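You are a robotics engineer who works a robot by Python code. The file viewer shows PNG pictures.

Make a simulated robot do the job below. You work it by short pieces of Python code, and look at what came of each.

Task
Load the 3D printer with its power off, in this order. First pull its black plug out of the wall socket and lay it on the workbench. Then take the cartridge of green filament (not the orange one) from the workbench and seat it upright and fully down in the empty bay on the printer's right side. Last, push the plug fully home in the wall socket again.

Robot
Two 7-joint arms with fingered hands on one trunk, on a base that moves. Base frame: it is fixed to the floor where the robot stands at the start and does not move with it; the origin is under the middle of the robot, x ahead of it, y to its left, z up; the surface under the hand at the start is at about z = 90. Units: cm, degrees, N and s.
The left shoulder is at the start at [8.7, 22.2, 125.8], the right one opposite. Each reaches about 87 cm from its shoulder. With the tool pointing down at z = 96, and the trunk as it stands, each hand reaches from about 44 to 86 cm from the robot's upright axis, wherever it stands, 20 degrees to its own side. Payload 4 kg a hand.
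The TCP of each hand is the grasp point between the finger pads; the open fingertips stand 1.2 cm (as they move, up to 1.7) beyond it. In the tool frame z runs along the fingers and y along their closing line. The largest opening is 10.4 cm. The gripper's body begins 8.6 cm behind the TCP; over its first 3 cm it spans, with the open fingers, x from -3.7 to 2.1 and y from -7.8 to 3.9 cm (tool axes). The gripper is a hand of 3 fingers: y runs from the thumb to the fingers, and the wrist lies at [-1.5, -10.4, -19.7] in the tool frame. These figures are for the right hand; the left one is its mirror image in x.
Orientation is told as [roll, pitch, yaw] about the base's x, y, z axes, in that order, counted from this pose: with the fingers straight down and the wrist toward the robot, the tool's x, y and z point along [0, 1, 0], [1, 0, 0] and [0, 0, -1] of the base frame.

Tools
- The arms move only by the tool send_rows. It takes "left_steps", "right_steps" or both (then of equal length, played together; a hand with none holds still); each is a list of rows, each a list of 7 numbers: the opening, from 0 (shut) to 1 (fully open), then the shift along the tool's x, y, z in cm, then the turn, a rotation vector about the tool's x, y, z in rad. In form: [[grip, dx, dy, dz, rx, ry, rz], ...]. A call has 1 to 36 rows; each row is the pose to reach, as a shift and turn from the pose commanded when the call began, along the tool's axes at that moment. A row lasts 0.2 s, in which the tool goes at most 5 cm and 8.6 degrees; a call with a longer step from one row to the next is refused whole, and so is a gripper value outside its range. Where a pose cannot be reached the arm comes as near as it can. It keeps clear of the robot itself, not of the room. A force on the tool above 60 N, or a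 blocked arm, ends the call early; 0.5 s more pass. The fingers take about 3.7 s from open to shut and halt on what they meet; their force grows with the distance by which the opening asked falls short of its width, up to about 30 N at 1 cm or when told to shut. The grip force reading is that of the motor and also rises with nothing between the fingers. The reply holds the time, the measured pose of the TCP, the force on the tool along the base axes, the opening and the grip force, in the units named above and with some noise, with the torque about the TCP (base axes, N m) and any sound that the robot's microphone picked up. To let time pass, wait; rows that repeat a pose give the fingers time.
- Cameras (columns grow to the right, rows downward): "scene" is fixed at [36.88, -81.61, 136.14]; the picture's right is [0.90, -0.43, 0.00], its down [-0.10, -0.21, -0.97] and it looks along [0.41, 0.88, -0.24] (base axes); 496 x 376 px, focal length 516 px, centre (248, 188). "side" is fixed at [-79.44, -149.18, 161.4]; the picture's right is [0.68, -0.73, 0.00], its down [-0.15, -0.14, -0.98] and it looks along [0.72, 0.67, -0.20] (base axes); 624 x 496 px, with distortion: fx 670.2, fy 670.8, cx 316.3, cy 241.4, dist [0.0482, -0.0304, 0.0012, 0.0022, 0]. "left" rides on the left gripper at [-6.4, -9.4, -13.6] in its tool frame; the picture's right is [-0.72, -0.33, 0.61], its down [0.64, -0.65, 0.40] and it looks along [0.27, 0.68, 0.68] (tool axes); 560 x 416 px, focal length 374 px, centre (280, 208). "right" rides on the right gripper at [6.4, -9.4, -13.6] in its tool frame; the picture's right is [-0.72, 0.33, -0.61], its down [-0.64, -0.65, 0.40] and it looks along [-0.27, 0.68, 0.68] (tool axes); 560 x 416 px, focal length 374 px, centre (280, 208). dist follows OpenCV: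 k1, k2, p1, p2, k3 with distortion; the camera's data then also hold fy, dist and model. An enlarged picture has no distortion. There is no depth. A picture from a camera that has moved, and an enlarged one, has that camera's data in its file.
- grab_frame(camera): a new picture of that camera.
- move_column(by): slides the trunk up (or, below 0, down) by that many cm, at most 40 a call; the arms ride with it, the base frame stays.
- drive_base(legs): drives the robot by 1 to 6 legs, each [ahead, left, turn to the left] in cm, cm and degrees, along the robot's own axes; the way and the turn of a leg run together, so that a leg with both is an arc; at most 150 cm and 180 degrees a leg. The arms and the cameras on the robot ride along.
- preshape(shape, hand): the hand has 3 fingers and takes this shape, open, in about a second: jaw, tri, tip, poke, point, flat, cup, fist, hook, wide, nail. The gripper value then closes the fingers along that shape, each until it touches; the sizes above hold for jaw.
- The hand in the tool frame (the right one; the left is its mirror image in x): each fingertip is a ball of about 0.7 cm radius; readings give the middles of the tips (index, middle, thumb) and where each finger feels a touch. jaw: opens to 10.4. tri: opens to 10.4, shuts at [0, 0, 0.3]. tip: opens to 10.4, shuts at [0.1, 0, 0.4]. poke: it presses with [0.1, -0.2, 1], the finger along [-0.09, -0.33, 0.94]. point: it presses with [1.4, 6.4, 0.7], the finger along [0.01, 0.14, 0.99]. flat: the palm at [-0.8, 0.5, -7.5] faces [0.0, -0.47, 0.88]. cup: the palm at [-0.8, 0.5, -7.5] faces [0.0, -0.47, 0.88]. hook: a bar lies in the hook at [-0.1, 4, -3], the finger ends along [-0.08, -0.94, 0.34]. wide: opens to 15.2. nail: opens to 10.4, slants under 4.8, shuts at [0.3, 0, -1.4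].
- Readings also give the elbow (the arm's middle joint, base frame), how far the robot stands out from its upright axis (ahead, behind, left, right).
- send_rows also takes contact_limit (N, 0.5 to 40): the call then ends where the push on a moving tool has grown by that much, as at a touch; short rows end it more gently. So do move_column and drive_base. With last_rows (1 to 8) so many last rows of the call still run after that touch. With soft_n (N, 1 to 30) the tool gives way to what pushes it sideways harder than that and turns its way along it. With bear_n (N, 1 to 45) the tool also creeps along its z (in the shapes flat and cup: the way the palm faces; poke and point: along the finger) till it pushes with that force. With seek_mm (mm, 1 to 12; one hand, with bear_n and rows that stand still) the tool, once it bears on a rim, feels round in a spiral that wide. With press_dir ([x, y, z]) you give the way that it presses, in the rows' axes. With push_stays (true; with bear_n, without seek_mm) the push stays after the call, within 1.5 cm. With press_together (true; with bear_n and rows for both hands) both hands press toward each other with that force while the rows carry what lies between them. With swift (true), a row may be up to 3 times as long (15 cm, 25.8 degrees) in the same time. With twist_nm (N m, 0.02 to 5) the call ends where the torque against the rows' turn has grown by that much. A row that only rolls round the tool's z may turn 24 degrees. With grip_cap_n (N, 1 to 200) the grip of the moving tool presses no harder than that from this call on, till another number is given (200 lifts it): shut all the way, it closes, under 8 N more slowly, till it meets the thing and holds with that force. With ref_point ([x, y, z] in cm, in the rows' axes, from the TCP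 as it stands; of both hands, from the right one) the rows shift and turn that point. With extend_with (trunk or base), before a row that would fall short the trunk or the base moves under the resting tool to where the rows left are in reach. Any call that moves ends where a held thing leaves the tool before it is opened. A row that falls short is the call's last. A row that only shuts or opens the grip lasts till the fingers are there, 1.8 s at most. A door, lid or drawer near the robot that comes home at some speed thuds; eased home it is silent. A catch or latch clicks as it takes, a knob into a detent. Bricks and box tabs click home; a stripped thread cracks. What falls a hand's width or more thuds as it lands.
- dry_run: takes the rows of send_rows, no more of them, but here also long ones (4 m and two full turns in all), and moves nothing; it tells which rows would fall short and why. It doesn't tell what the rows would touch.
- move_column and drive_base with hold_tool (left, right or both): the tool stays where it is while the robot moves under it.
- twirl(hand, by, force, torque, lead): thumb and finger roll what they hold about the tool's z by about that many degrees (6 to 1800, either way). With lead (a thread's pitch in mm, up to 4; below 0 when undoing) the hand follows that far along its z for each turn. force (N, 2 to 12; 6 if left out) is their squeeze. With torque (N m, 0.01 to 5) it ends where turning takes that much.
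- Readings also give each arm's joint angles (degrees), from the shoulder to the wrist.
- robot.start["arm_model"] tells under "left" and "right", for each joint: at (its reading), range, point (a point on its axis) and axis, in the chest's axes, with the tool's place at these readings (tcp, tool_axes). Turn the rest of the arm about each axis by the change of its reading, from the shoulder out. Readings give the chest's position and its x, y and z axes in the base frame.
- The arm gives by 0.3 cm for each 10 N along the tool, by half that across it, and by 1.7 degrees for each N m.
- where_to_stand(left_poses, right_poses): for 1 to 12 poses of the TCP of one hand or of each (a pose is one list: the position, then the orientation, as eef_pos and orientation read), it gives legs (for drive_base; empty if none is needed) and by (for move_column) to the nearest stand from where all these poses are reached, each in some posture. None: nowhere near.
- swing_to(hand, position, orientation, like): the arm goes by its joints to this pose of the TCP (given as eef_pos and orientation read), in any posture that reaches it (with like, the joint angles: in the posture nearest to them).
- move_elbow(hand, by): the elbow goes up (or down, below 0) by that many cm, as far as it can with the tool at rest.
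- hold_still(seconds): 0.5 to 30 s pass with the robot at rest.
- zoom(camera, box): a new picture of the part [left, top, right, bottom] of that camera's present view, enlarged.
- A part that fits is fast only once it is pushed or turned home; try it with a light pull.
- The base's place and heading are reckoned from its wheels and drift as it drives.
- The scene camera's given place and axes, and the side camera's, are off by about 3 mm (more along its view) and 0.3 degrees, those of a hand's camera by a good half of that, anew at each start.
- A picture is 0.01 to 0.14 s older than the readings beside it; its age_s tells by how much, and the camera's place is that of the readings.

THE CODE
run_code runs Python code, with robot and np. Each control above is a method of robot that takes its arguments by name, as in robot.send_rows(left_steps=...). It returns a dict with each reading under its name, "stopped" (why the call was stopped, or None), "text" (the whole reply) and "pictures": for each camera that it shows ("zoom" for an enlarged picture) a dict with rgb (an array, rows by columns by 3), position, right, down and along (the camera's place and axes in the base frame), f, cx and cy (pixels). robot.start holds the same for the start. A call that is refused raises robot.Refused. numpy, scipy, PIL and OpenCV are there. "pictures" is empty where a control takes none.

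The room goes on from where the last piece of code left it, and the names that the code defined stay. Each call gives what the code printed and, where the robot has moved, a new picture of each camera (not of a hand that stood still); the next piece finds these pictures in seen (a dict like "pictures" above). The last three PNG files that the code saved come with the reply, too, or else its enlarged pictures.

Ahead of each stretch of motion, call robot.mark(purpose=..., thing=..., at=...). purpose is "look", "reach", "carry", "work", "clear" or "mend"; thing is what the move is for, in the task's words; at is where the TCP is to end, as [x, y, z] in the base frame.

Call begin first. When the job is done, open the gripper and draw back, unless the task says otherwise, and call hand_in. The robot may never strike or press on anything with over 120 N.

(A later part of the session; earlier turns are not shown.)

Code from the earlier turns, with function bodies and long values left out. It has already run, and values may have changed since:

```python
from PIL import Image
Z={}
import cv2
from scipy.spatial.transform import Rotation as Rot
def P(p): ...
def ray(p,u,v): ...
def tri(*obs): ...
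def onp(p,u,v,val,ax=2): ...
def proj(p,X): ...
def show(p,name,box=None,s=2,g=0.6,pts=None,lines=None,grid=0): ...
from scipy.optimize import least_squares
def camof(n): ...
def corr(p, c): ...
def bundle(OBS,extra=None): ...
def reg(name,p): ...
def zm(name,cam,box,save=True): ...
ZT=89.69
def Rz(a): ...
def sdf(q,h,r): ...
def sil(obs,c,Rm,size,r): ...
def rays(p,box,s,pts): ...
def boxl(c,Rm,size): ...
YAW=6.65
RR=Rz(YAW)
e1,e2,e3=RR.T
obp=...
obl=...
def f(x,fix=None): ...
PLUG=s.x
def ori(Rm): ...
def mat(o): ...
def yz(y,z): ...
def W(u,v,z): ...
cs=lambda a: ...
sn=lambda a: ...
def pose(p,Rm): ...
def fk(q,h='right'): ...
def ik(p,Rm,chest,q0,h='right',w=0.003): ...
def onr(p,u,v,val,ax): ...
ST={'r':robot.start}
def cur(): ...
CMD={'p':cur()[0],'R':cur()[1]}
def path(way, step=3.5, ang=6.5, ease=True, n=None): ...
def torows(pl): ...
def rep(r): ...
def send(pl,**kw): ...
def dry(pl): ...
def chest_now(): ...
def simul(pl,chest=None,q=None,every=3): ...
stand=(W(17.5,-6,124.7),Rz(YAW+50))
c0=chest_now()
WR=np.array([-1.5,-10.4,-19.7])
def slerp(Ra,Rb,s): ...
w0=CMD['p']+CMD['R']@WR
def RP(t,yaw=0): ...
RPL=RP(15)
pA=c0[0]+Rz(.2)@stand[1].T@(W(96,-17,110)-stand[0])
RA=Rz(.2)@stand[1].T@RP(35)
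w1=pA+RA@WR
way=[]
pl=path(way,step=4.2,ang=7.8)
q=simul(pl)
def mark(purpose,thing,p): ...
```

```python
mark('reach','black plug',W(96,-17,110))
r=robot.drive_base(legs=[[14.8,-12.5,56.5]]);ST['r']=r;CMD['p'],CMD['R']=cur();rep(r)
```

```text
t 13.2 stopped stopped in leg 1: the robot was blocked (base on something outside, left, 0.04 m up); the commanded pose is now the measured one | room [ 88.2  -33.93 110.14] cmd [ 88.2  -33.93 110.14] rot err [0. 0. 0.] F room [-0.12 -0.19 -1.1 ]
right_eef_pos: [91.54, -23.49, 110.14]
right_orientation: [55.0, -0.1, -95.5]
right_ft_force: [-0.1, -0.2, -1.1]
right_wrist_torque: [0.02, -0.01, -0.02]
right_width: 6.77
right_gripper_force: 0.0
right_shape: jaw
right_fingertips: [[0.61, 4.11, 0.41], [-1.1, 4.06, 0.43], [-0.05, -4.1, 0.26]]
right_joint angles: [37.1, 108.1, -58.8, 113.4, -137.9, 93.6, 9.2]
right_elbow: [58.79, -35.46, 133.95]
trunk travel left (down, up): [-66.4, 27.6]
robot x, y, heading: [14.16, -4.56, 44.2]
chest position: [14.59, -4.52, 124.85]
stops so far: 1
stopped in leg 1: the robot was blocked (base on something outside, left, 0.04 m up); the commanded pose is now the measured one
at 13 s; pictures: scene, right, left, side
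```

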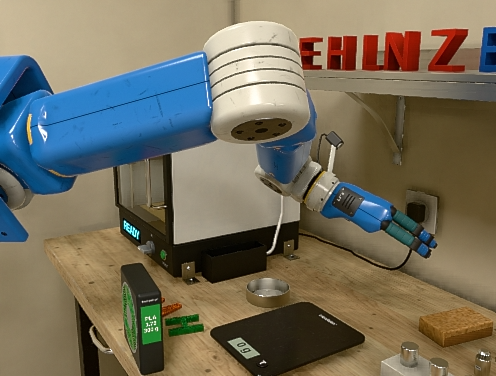

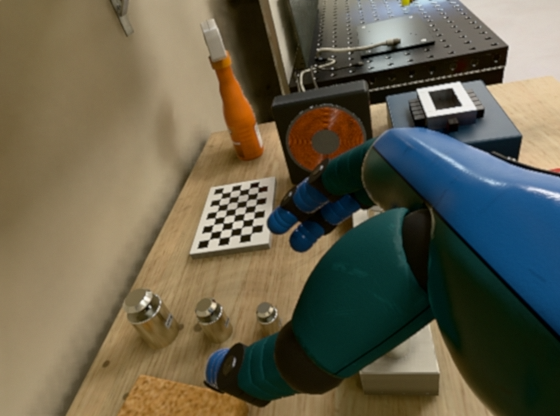

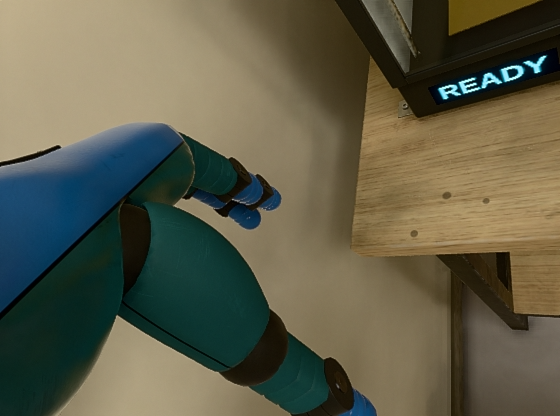

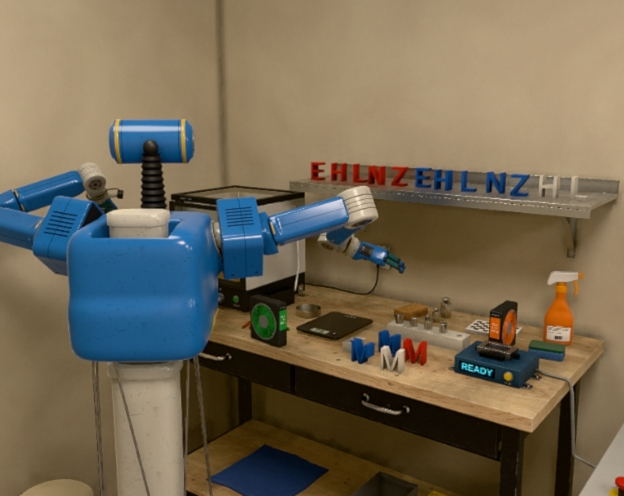

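```python
print(r['text'])
for k in seen: reg(k+'1',seen[k])
zm('d_base2','side',[0,340,210,496])
a=np.array(Z['d_base']['rgb'])[400:,:330];b=np.array(Z['d_base2']['rgb'])[400:,:330]
Image.fromarray(cv2.resize(np.vstack([a,b,(a//2+b//2)]).astype(np.uint8),None,fx=3,fy=3,interpolation=cv2.INTER_CUBIC)).save('a.png')
zm('d_bin','side',[0,420,130,496])
for z in (20,30,36,45): print(z,onr('side1',45,480,z,2),onr('side1',93,492,z,2))
```

```text
time_s: 13.2
left_eef_pos: [31.7, 45.51, 119.57]
left_orientation: [0.1, 0.1, 44.0]
left_ft_force: [-0.2, 0.3, -0.4]
left_wrist_torque: [0.01, -0.03, 0.01]
left_width: 10.37
left_gripper_force: 0.1
left_shape: jaw
left_fingertips: [[-0.57, 5.77, 0.29], [1.06, 5.9, 0.44], [-0.02, -5.88, 0.19]]
left_joint angles: [54.9, 85.5, -25.1, 132.6, 78.8, -88.5, 60.0]
left_elbow: [-6.63, 47.12, 129.32]
right_eef_pos: [91.54, -23.49, 110.14]
right_orientation: [55.0, -0.1, -95.5]
right_ft_force: [-0.1, -0.2, -1.1]
right_wrist_torque: [0.02, -0.01, -0.02]
right_width: 6.77
right_gripper_force: 0.0
right_shape: jaw
right_fingertips: [[0.61, 4.11, 0.41], [-1.1, 4.06, 0.43], [-0.05, -4.1, 0.26]]
right_joint angles: [37.1, 108.1, -58.8, 113.4, -137.9, 93.6, 9.2]
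right_elbow: [58.79, -35.46, 133.95]
trunk travel left (down, up): [-66.4, 27.6]
robot x, y, heading: [14.16, -4.56, 44.2]
stands out: [54.9, 33.1, 58.5, 71.5]
chest position: [14.59, -4.52, 124.85]
chest axes: [[0.7196, 0.6944, -0.0019], [-0.6944, 0.7196, 0.0007], [0.0018, 0.0008, 1.0]]
stops so far: 1
stopped in leg 1: the robot was blocked (base on something outside, left, 0.04 m up); the commanded pose is now the measured one
20 [31.44 82.81 20.  ] [37.18 61.09 20.  ]
30 [22.42 67.12 30.  ] [27.75 46.93 30.  ]
36 [17.  57.7 36. ] [22.09 38.44 36.  ]
45 [ 8.88 43.58 45.  ] [13.6 25.7 45. ]
at 13 s; pictures: d_base2.png, a.png, d_bin.png
```

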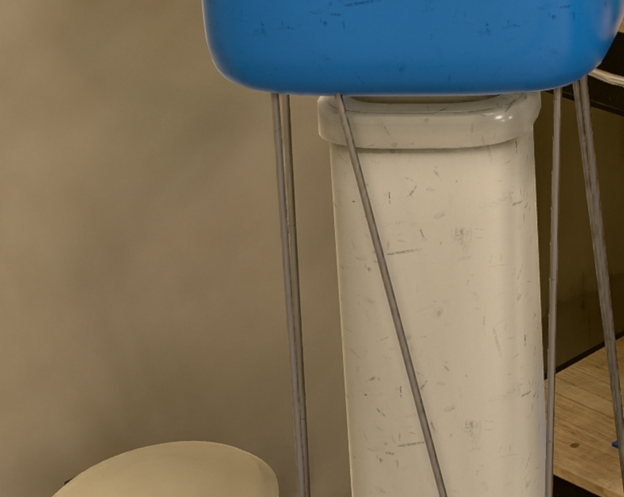

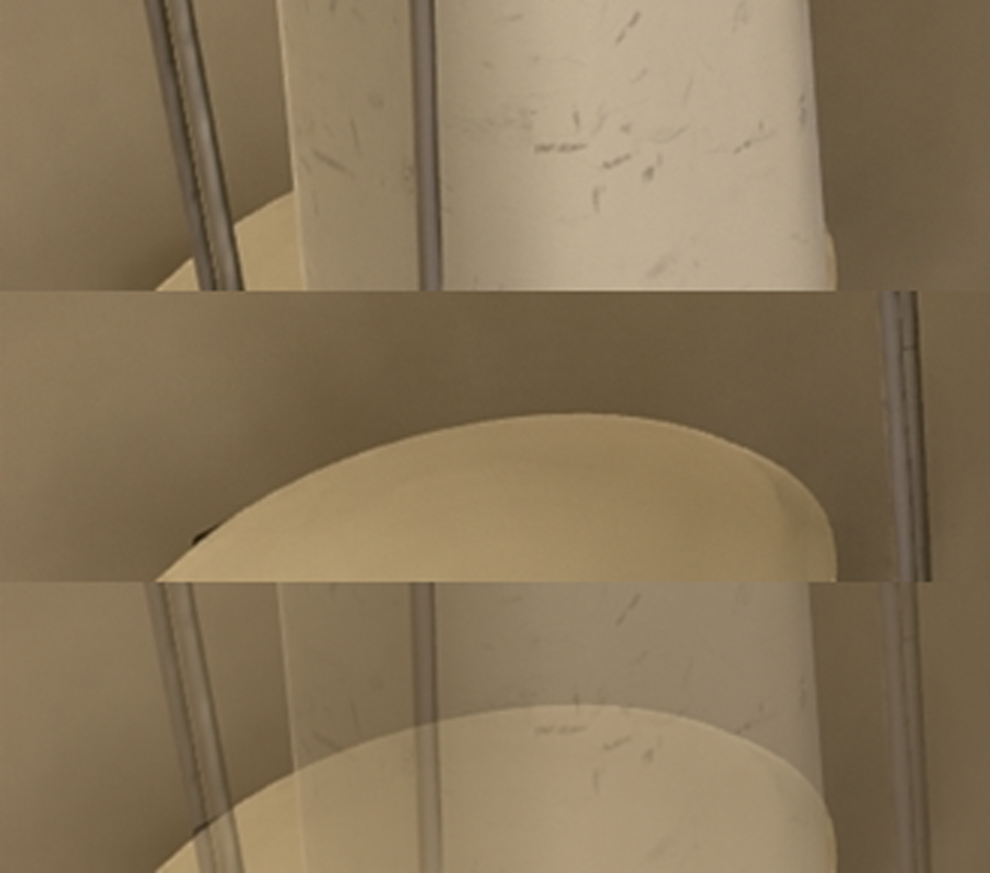

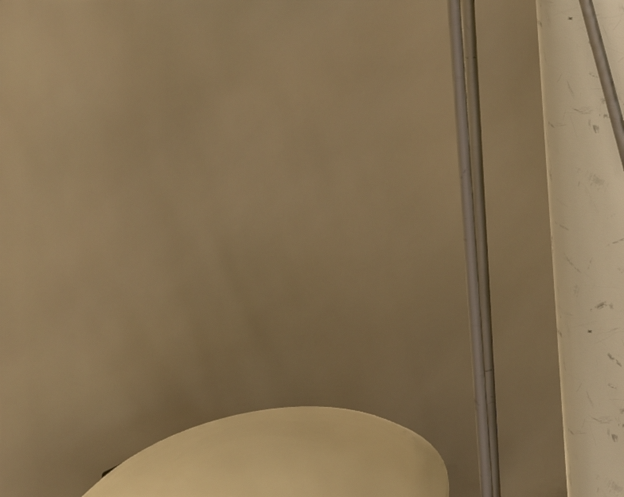

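```python
TAU=35
RPL=RP(18)
T={'plug':(W(113.3,-13.56,104.7),RPL),'lay':(W(103,-16,92),RP(66)),
'pick':(np.array([53.2,-5.9,101]),yz([0,1,0],[-sn(TAU),0,-cs(TAU)])),
'bay':(W(81.6,8.75,101),yz(e1,sn(TAU)*e2-cs(TAU)*e3))}
for u in (113.3,115,117,119,121):
    print(u,robot.where_to_stand(right_poses=[pose(W(u,-13.56,104.7),RPL)])['text'].replace('\n',' '))
print('all',robot.where_to_stand(right_poses=[pose(*t) for t in T.values()])['text'].replace('\n',' '))
pl=path([(W(104,-14,106),RPL,.65),(W(113.6,-13.56,104.7),RPL,.65)]);dry(pl);simul(pl)
qn=np.array(r['right_joint angles'])
for (u,v,z) in[(13.9,-6.2,114),(17.5,-7.5,124.8),(19,-8,124.8),(20,-8.5,124.8)]:
    ch=(W(u,v,z),Rz(44.2));print(u,v,z)
    for n,t in T.items():
        q,e,pts=ik(*t,ch,qn if n!='pick' else np.array([20,120,-70,135,-150,-40,-110.]));print('  ',n,np.round(q),round(e,2),np.round(pts[[1,3,5]]@RR).tolist())
```

```text
113.3 legs: [[0.0, -15.0, 0.0], [0.0, 0.0, 30.0]] by: -10.0
115 legs: [[0.0, -15.0, 0.0], [0.0, 0.0, 30.0]] by: -10.0
117 legs: [[7.5, -15.0, 0.0], [0.0, 0.0, 60.0]] by: 0.0
119 legs: [[7.5, -15.0, 0.0], [0.0, 0.0, 60.0]] by: -10.0
121 legs: [[7.5, -15.0, 0.0], [0.0, 0.0, 60.0]] by: -10.0
all legs: [[7.5, 0.0, 0.0]] by: -10.0
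every row is in reach
right fingertips at the last pose, as now bent (base frame): [[115.5, -4.3, 105.1], [115.0, -4.4, 103.5], [114.3, 3.8, 104.6]]
0 [  38.  105.  -58.  113. -140.   96.    9.] 0.0 [[56.0, -42.0, 133.0], [74.0, -19.0, 120.0]] [ 89. -33. 110.]
3 [  45.   87.  -60.  104. -152.  104.    8.] 0.0 [[61.0, -37.0, 126.0], [76.0, -10.0, 117.0]] [ 93. -23. 108.]
6 [  55.   74.  -69.   87. -161.   98.    8.] 0.0 [[64.0, -30.0, 123.0], [81.0, -4.0, 113.0]] [ 99. -16. 107.]
9 [  64.   63.  -83.   64. -161.   82.   11.] 0.0 [[66.0, -24.0, 122.0], [87.0, -3.0, 110.0]] [107. -14. 106.]
12 [  67.   40.  -82.   13. -159.   57.   -0.] 0.03 [[65.0, -11.0, 118.0], [94.0, -3.0, 109.0]] [114. -14. 105.]
13.9 -6.2 114
   plug [  72.   57.  -76.   41. -161.   72.   -7.] 0.01 [[34.0, -18.0, 115.0], [66.0, -19.0, 114.0], [94.0, -3.0, 109.0]]
   lay [  66.   61.  -64.   47. -134.   91.  -44.] 0.01 [[34.0, -19.0, 115.0], [66.0, -22.0, 113.0], [94.0, -6.0, 109.0]]
   pick [   1.  144.  -39.  132. -161.  -55.  -85.] 2.2 [[33.0, -20.0, 114.0], [47.0, -35.0, 139.0], [64.0, -24.0, 114.0]]
   bay [  58.   87.  -56.  114. -124.   52.  -74.] 0.0 [[34.0, -19.0, 115.0], [62.0, -35.0, 118.0], [71.0, -4.0, 116.0]]
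17.5 -7.5 124.8
   plug [  65.   55.  -83.   47. -161.   75.    8.] 0.01 [[38.0, -20.0, 126.0], [69.0, -21.0, 121.0], [94.0, -3.0, 109.0]]
   lay [  56.   58.  -66.   53. -134.   87.  -32.] 0.01 [[38.0, -20.0, 126.0], [69.0, -24.0, 119.0], [94.0, -6.0, 109.0]]
   pick [ -19.  134.  -28.  137. -161.  -36.  -96.] 0.0 [[36.0, -22.0, 125.0], [56.0, -37.0, 145.0], [63.0, -24.0, 116.0]]
   bay [  54.   81.  -69.  117. -147.   49.  -56.] 0.0 [[38.0, -20.0, 126.0], [67.0, -34.0, 125.0], [71.0, -4.0, 116.0]]
19 -8 124.8
   plug [  65.   57.  -83.   54. -161.   79.    9.] 0.0 [[39.0, -20.0, 126.0], [71.0, -22.0, 121.0], [94.0, -3.0, 109.0]]
   lay [  55.   60.  -66.   59. -134.   89.  -29.] 0.0 [[39.0, -21.0, 126.0], [70.0, -26.0, 119.0], [94.0, -6.0, 109.0]]
   pick [ -18.  134.  -28.  140. -161.  -33.  -96.] 0.0 [[38.0, -22.0, 125.0], [58.0, -38.0, 145.0], [63.0, -24.0, 116.0]]
   bay [  54.   80.  -69.  120. -148.   52.  -54.] 0.0 [[39.0, -21.0, 126.0], [68.0, -35.0, 125.0], [71.0, -4.0, 116.0]]
20 -8.5 124.8
   plug [  65.   58.  -83.   57. -161.   81.   10.] 0.0 [[40.0, -21.0, 126.0], [72.0, -23.0, 121.0], [94.0, -3.0, 109.0]]
   lay [  55.   61.  -66.   62. -134.   91.  -27.] 0.0 [[40.0, -21.0, 126.0], [71.0, -27.0, 119.0], [94.0, -6.0, 109.0]]
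   pick [ -29.  144.  -22.  141. -141.  -37. -114.] 0.23 [[38.0, -23.0, 125.0], [60.0, -32.0, 147.0], [64.0, -24.0, 116.0]]
   bay [  55.   80.  -69.  121. -149.   54.  -53.] 0.0 [[40.0, -21.0, 126.0], [69.0, -35.0, 125.0], [71.0, -4.0, 116.0]]
at 13 s; pictures: scene, side
```

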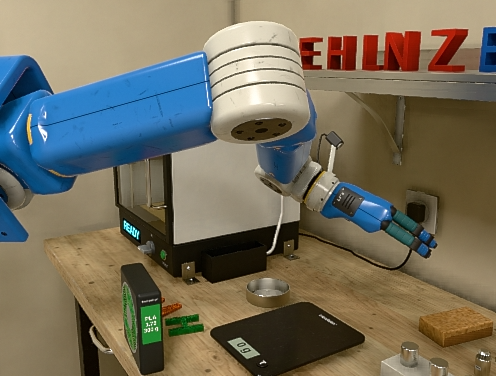

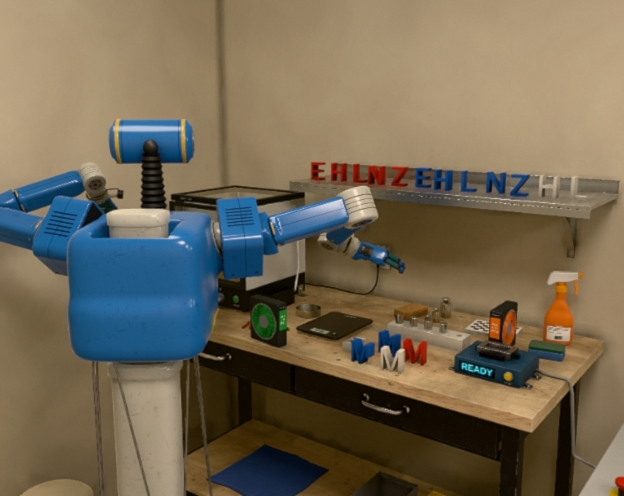

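```python
mark('reach','black plug',CMD['p']+Rz(44.2)@np.array([4.5,-3,0]))
r=robot.drive_base(legs=[[4.5,-3,0]]);ST['r']=r;CMD['p'],CMD['R']=cur();rep(r)
pl=path([(W(99,-18,107.5),RP(25,-3),.65),(W(107.5,-13.56,105.2),RPL,.65)]);simul(pl);dry(pl)
```

```text
t 14.8 stopped None | room [ 93.98 -33.57 110.02] cmd [ 93.98 -33.57 110.02] rot err [0. 0. 0.] F room [-0.07 -0.6  -0.8 ]
right_eef_pos: [97.24, -22.46, 110.02]
right_orientation: [54.8, 0.0, -95.6]
right_ft_force: [0.0, -0.6, -0.8]
right_wrist_torque: [0.0, -0.01, 0.01]
right_width: 6.77
right_gripper_force: 0.0
right_shape: jaw
right_fingertips: [[0.61, 4.11, 0.41], [-1.1, 4.06, 0.43], [-0.05, -4.1, 0.26]]
right_joint angles: [37.1, 108.1, -58.8, 113.4, -137.9, 93.6, 9.2]
right_elbow: [64.35, -34.48, 134.06]
trunk travel left (down, up): [-66.4, 27.6]
robot x, y, heading: [19.62, -3.55, 44.4]
chest position: [20.16, -3.5, 124.9]
stops so far: 1
0 [  38.  105.  -58.  113. -139.   96.    9.] 0.0 [[61.0, -41.0, 133.0], [79.0, -19.0, 120.0]] [ 94. -32. 110.]
3 [  43.   90.  -59.  110. -151.  105.   10.] 0.0 [[66.0, -38.0, 127.0], [79.0, -10.0, 117.0]] [ 96. -23. 109.]
6 [  51.   78.  -67.   98. -161.  102.   10.] 0.0 [[69.0, -32.0, 123.0], [83.0, -5.0, 113.0]] [101. -16. 107.]
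9 [  63.   69.  -84.   79. -161.   91.   15.] 0.0 [[71.0, -26.0, 123.0], [88.0, -3.0, 110.0]] [107. -14. 105.]
every row is in reach
right fingertips at the last pose, as now bent (base frame): [[109.2, -5.1, 105.7], [108.7, -5.2, 104.1], [108.0, 3.0, 105.2]]
at 15 s; pictures: scene, right, left, side
```

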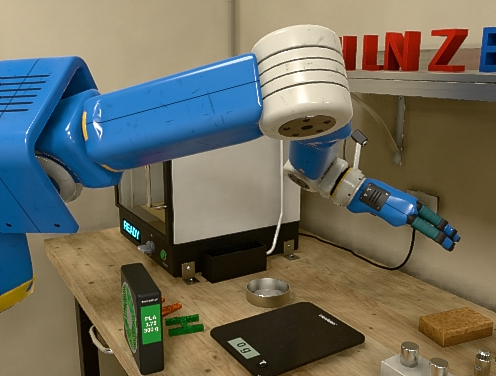

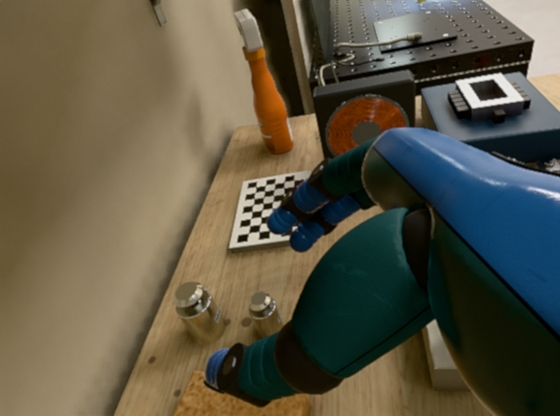

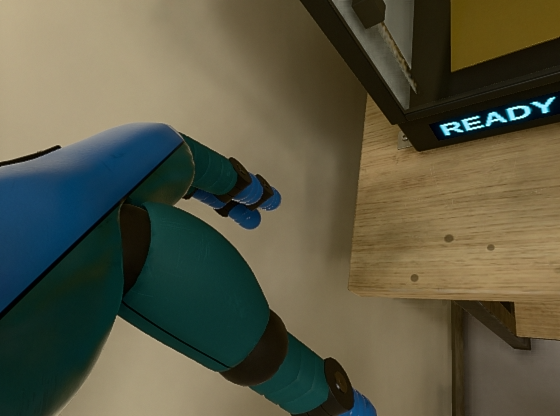

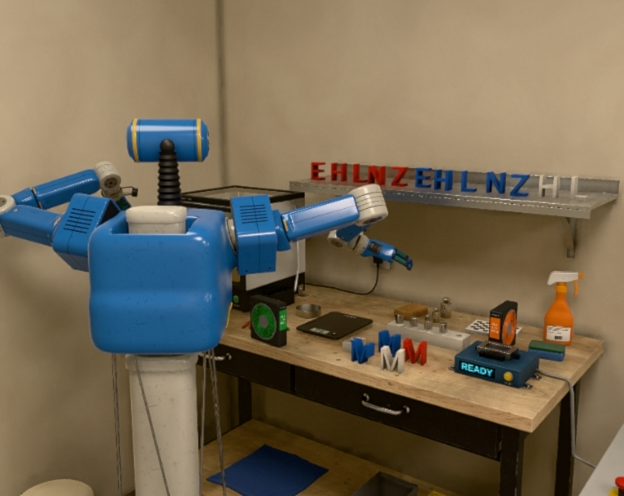

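```python
for k in seen: reg(k+'2',seen[k])
def tips():
    p,Rm=cur();return p+np.array(ST['r']['right_fingertips'])@Rm.T
def zat(name,cam,X,half,save=False):
    p=robot.grab_frame(camera=cam)['pictures'][cam];u,v=proj(p,X);h,w=np.array(p['rgb']).shape[:2]
    hx=half*w/h
    u=np.clip(u,hx,w-hx);v=np.clip(v,half,h-half)
    zm(name,cam,[u-hx,v-half,u+hx,v+half],save)
zat('s_h2','scene',cur()[0],32);zat('d_h2','side',cur()[0],42)
show('s_h2','a',pts=tips(),g=.8);show('d_h2','b',pts=tips(),g=.8)
zm('r_chk2','right',[130,130,400,416],False);TIP2=tips()
show('r_chk2','c',pts=[W(107.7,-32.7,92),W(106.8,-38.6,92),onp('r_wall',430,290,ZT)],g=.9)
```

```text
at 15 s; pictures: a.png, b.png, c.png
```

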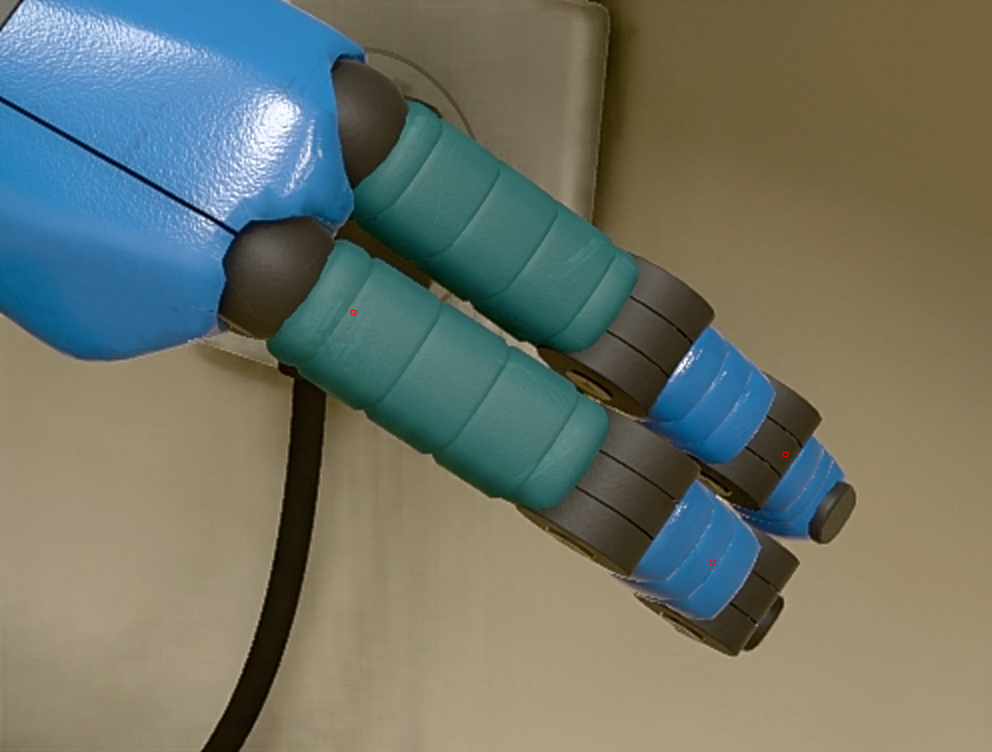

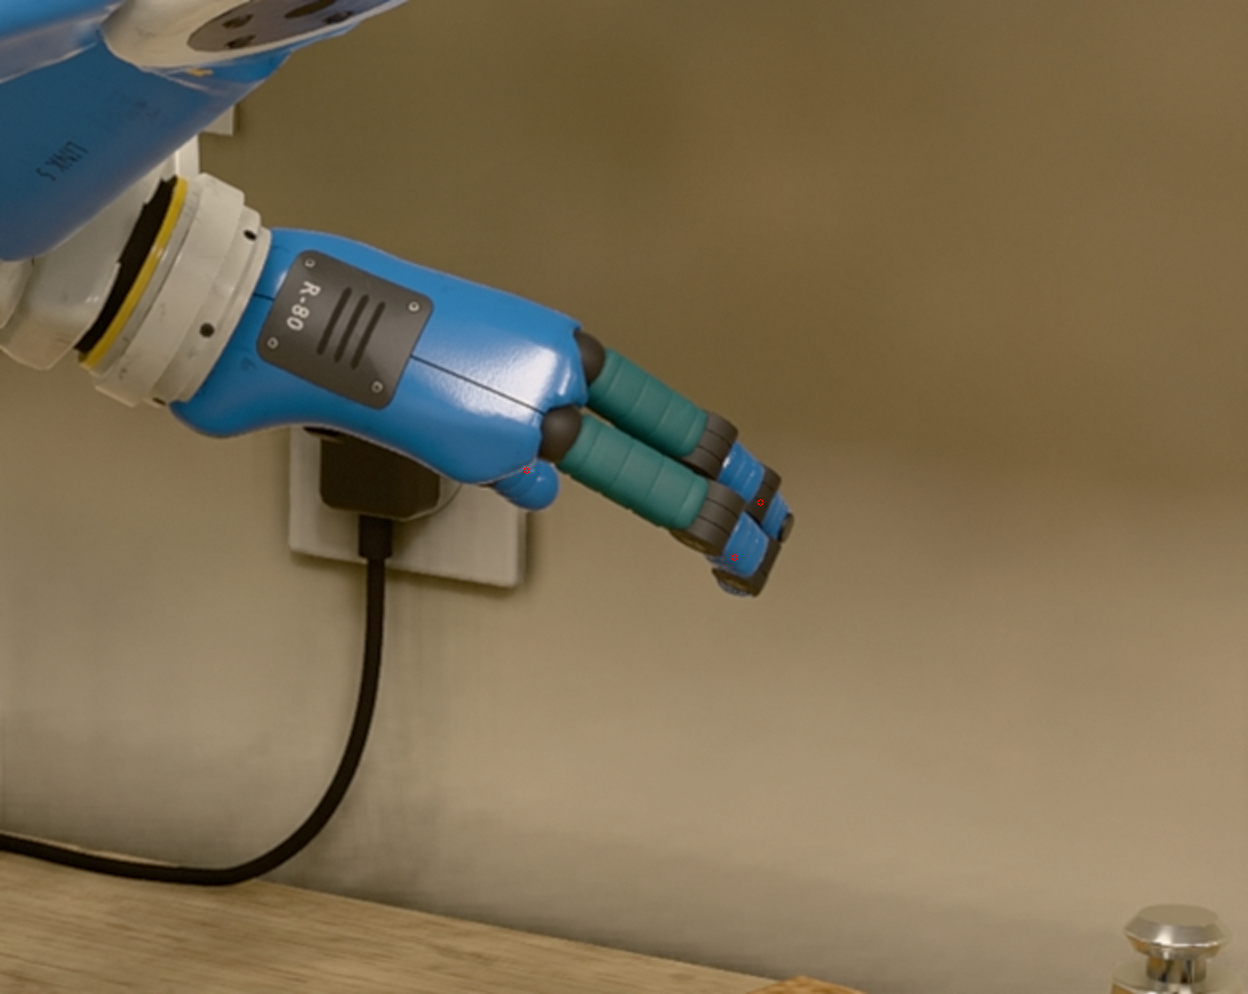

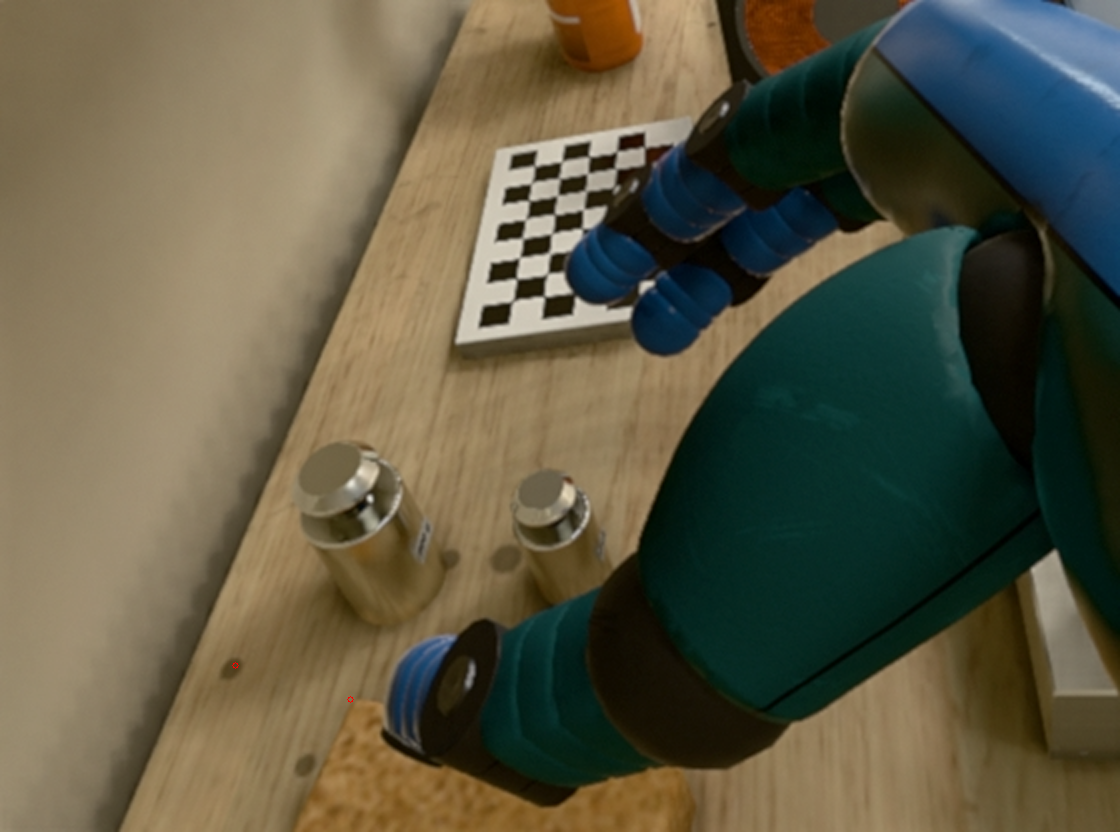

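```python
RPL=RP(20)
pl=path([(W(100,-19,107.8),RP(26,-3),.65),(W(107.5,-13.56,105.5),RPL,.62)])
mark('reach','black plug',pl[-1][0]);r=send(pl)
zat('r_p3','right',W(114,-13.56,104.7),100)
def plugboxes(c,yaw=YAW):
    Rm=Rz(yaw);return boxl(c-Rm[:,0]*PLUG[4]/2,Rm,PLUG[4:7])+boxl(c+Rm[:,0]*.45,Rm,[.9,8.45,8.45])
show('r_p3','a',g=.5,lines=plugboxes(PLUG[:3]),pts=tips());show('r_p3','b',g=.5)
zat('s_h3','scene',W(111,-13.56,104.7),32);zat('d_h3','side',cur()[0],42);TIP3=tips()
show('s_h3','c',pts=tips(),g=.8)
```

```text
t 18.0 stopped None | room [107.31 -13.6  105.51] cmd [107.5  -13.56 105.5 ] rot err [-0.2   0.1  -0.05] F room [0.44 0.35 0.4 ]
right_eef_pos: [108.16, -1.08, 105.51]
right_orientation: [69.9, -0.2, -83.4]
right_ft_force: [0.4, 0.4, 0.4]
right_wrist_torque: [0.01, 0.0, -0.01]
right_width: 6.51
right_gripper_force: 0.0
right_shape: jaw
right_fingertips: [[0.63, 3.94, 0.38], [-1.12, 3.89, 0.36], [0.04, -3.97, 0.39]]
right_joint angles: [62.3, 70.5, -81.7, 80.3, -159.8, 90.8, 12.7]
right_elbow: [72.88, -18.32, 124.09]
right joints allow a turn about the tool's z of: [360.0, -50.0]
trunk travel left (down, up): [-66.4, 27.6]
robot x, y, heading: [19.59, -3.54, 44.4]
chest position: [19.94, -3.32, 124.83]
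stops so far: 1
at 18 s; pictures: scene, right, side, a.png, b.png, c.png
```

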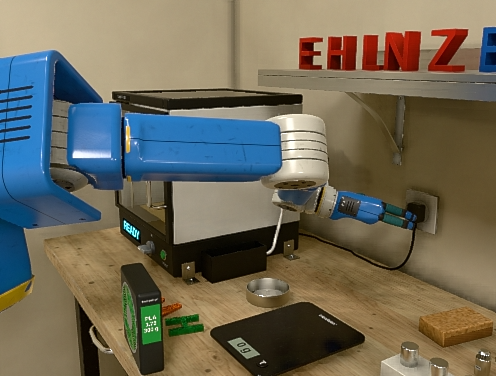

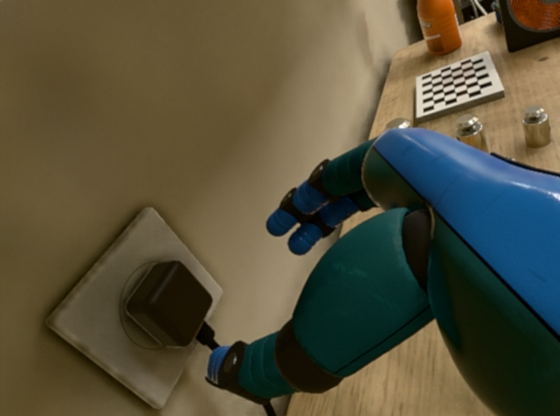

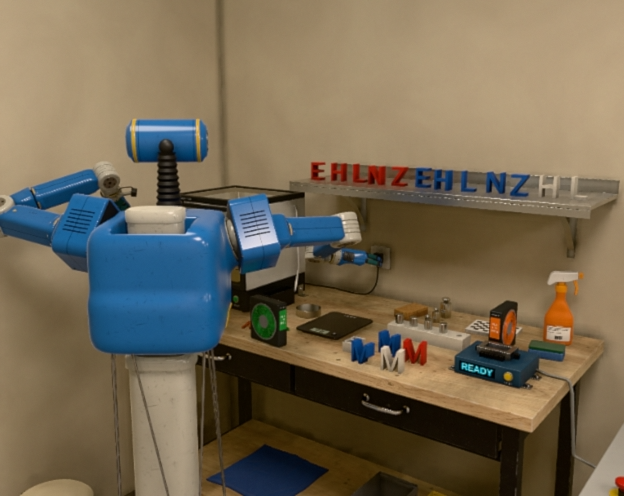

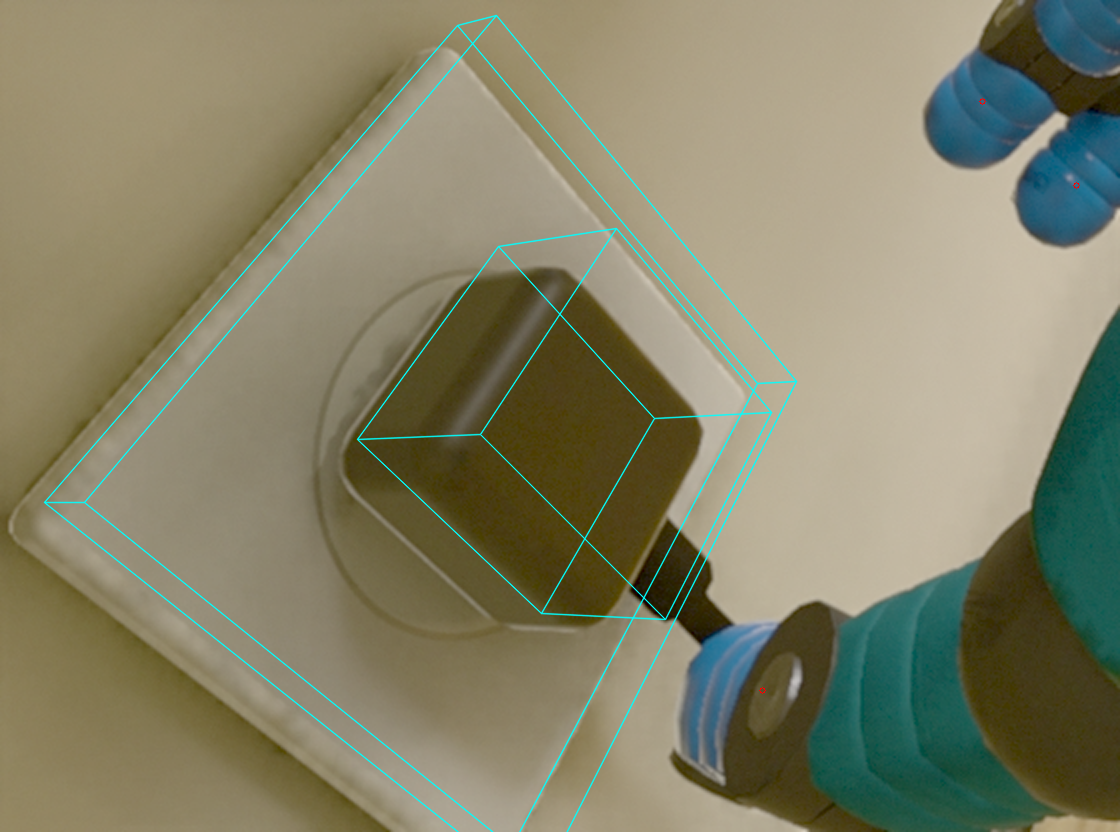

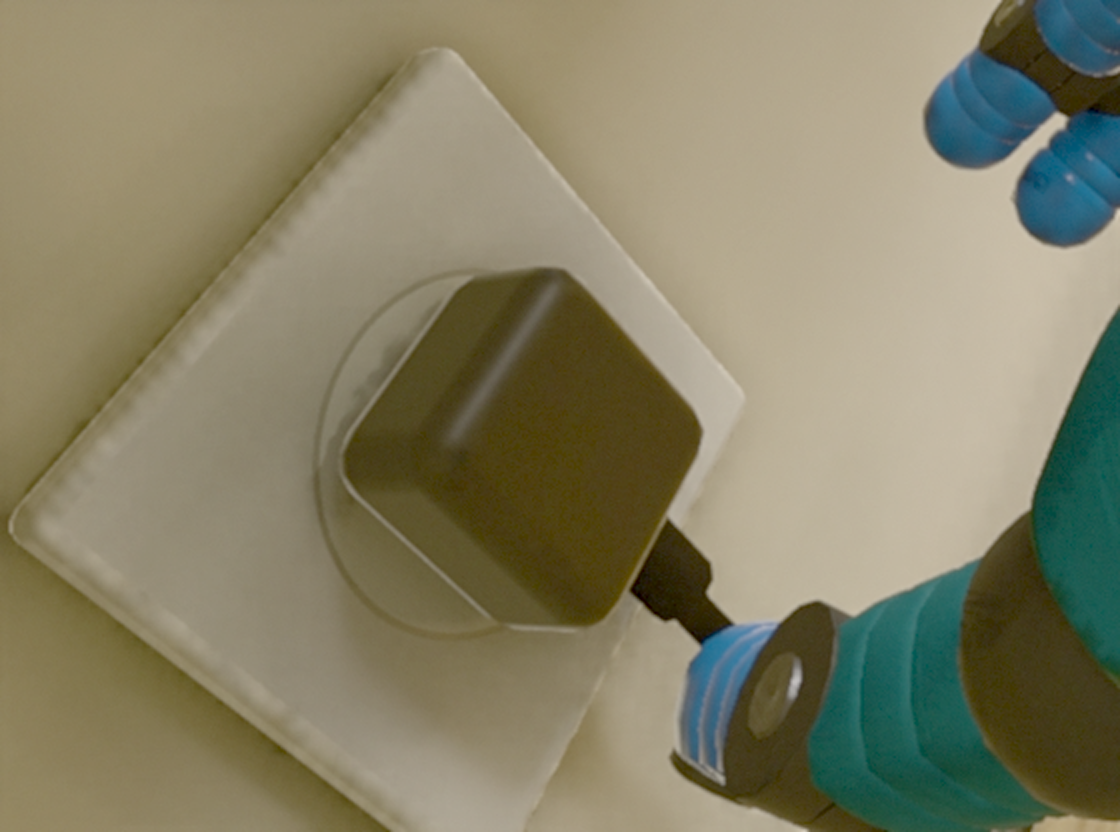

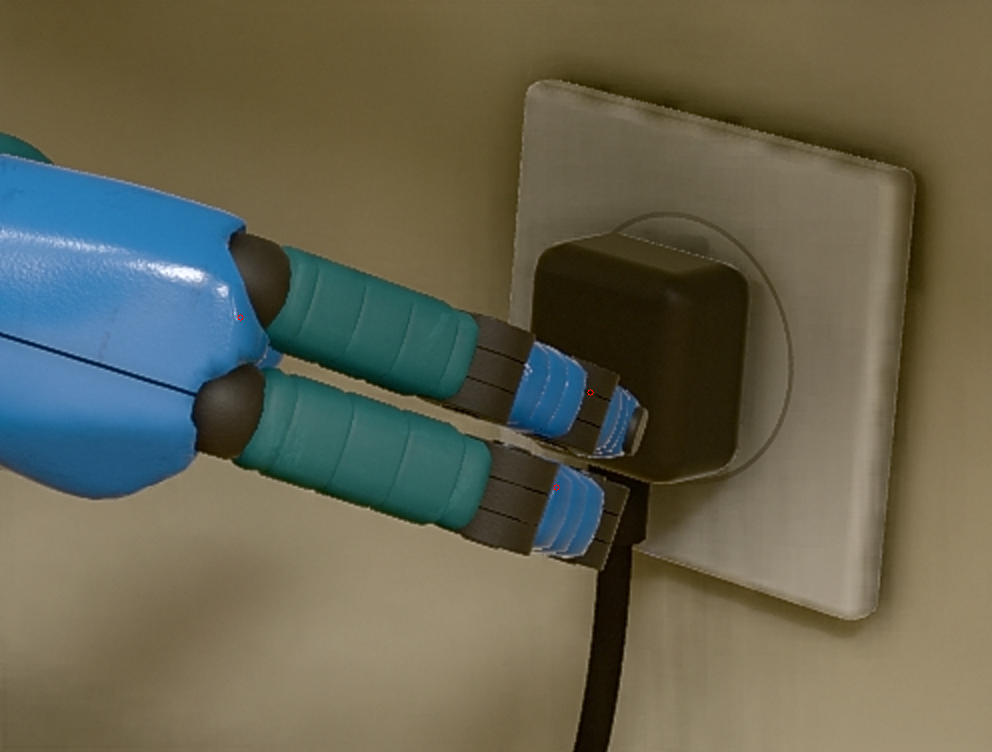

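```python
hp=rays('r_p3',[0,0],2,[(400,367),(440,311),(470,279),(520,269),(560,270),(600,309),(660,374),(697,420),(698,455),(675,502),(630,588),(595,623),(540,627),(500,624),(450,581),(380,516),(346,478),(348,438)])
hl=rays('r_p3',[0,0],2,[(60,453),(200,298),(380,95),(440,47),(500,106),(600,224),(720,366),(743,402),(710,467),(600,680),(550,775),(350,803),(200,686),(50,570),(10,527)])
def f(x):
    Rm=Rz(x[3]);c=x[:3];c2=x[12:15];R2=Rot.from_rotvec(np.radians(RR@x[15:18])).as_matrix()@RR
    g=lambda a,b,c,Rm:[sil(a,c-Rm[:,0]*x[4]/2,Rm,x[4:7],x[7]),sil(b,c+Rm[:,0]*x[8]/2,Rm,[x[8],x[9],x[9]],x[11])]
    return np.concatenate(g(obp,obl,c,Rm)+g(hp,hl,c2,R2)+[[(x[3]-YAW)*1,x[10]-8],x[15:17]*.1,(c-c2)*.03])
s=least_squares(f,list(PLUG)+list(PLUG[:3])+[0,0,0]);print(s.x[:3]@RR,s.x[3:12],s.x[12:15]@RR,s.x[15:],s.fun[-45:]);PL2=s.x
# fingertip balls in the hand camera against the readings
p,Rm=cur()
for t,(u,v) in zip(tips(),[(972,120),(1062,198)]):
    o,d=rays('r_p3',[0,0],2,[(u,v)])[0];print((o+d*((t-o)@d)-t)@Rm)
show('d_h3','a',pts=tips(),g=.8)
zm('r_chk3','right',[380,20,560,160],False);show('r_chk3','b',g=1)
zm('d_chk','side',[420,290,500,350],False);show('d_chk','c',g=1)
```

```text
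[114.96 -13.57 104.7 ] [ 6.65e+00  2.34e+00  3.44e+00  3.94e+00  5.21e-01  2.16e-04  9.73e+00
  8.00e+00 -2.77e+08] [115.41 -13.05 104.84] [0.05 0.   1.95] [ 0.    0.   -0.    0.   -0.   -0.02 -0.02  0.01  0.03 -0.01 -0.01  0.02
 -0.01 -0.    0.01  0.   -0.03 -0.    0.02  0.03  0.02 -0.01 -0.    0.
  0.    0.    0.   -0.   -0.    0.   -0.   -0.    0.    0.    0.    0.
  0.    0.    0.    0.    0.    0.   -0.01 -0.02 -0.  ]
[-0.07 -0.22  0.17]
[ 0.03 -0.18  0.18]
at 18 s; pictures: a.png, b.png, c.png
```

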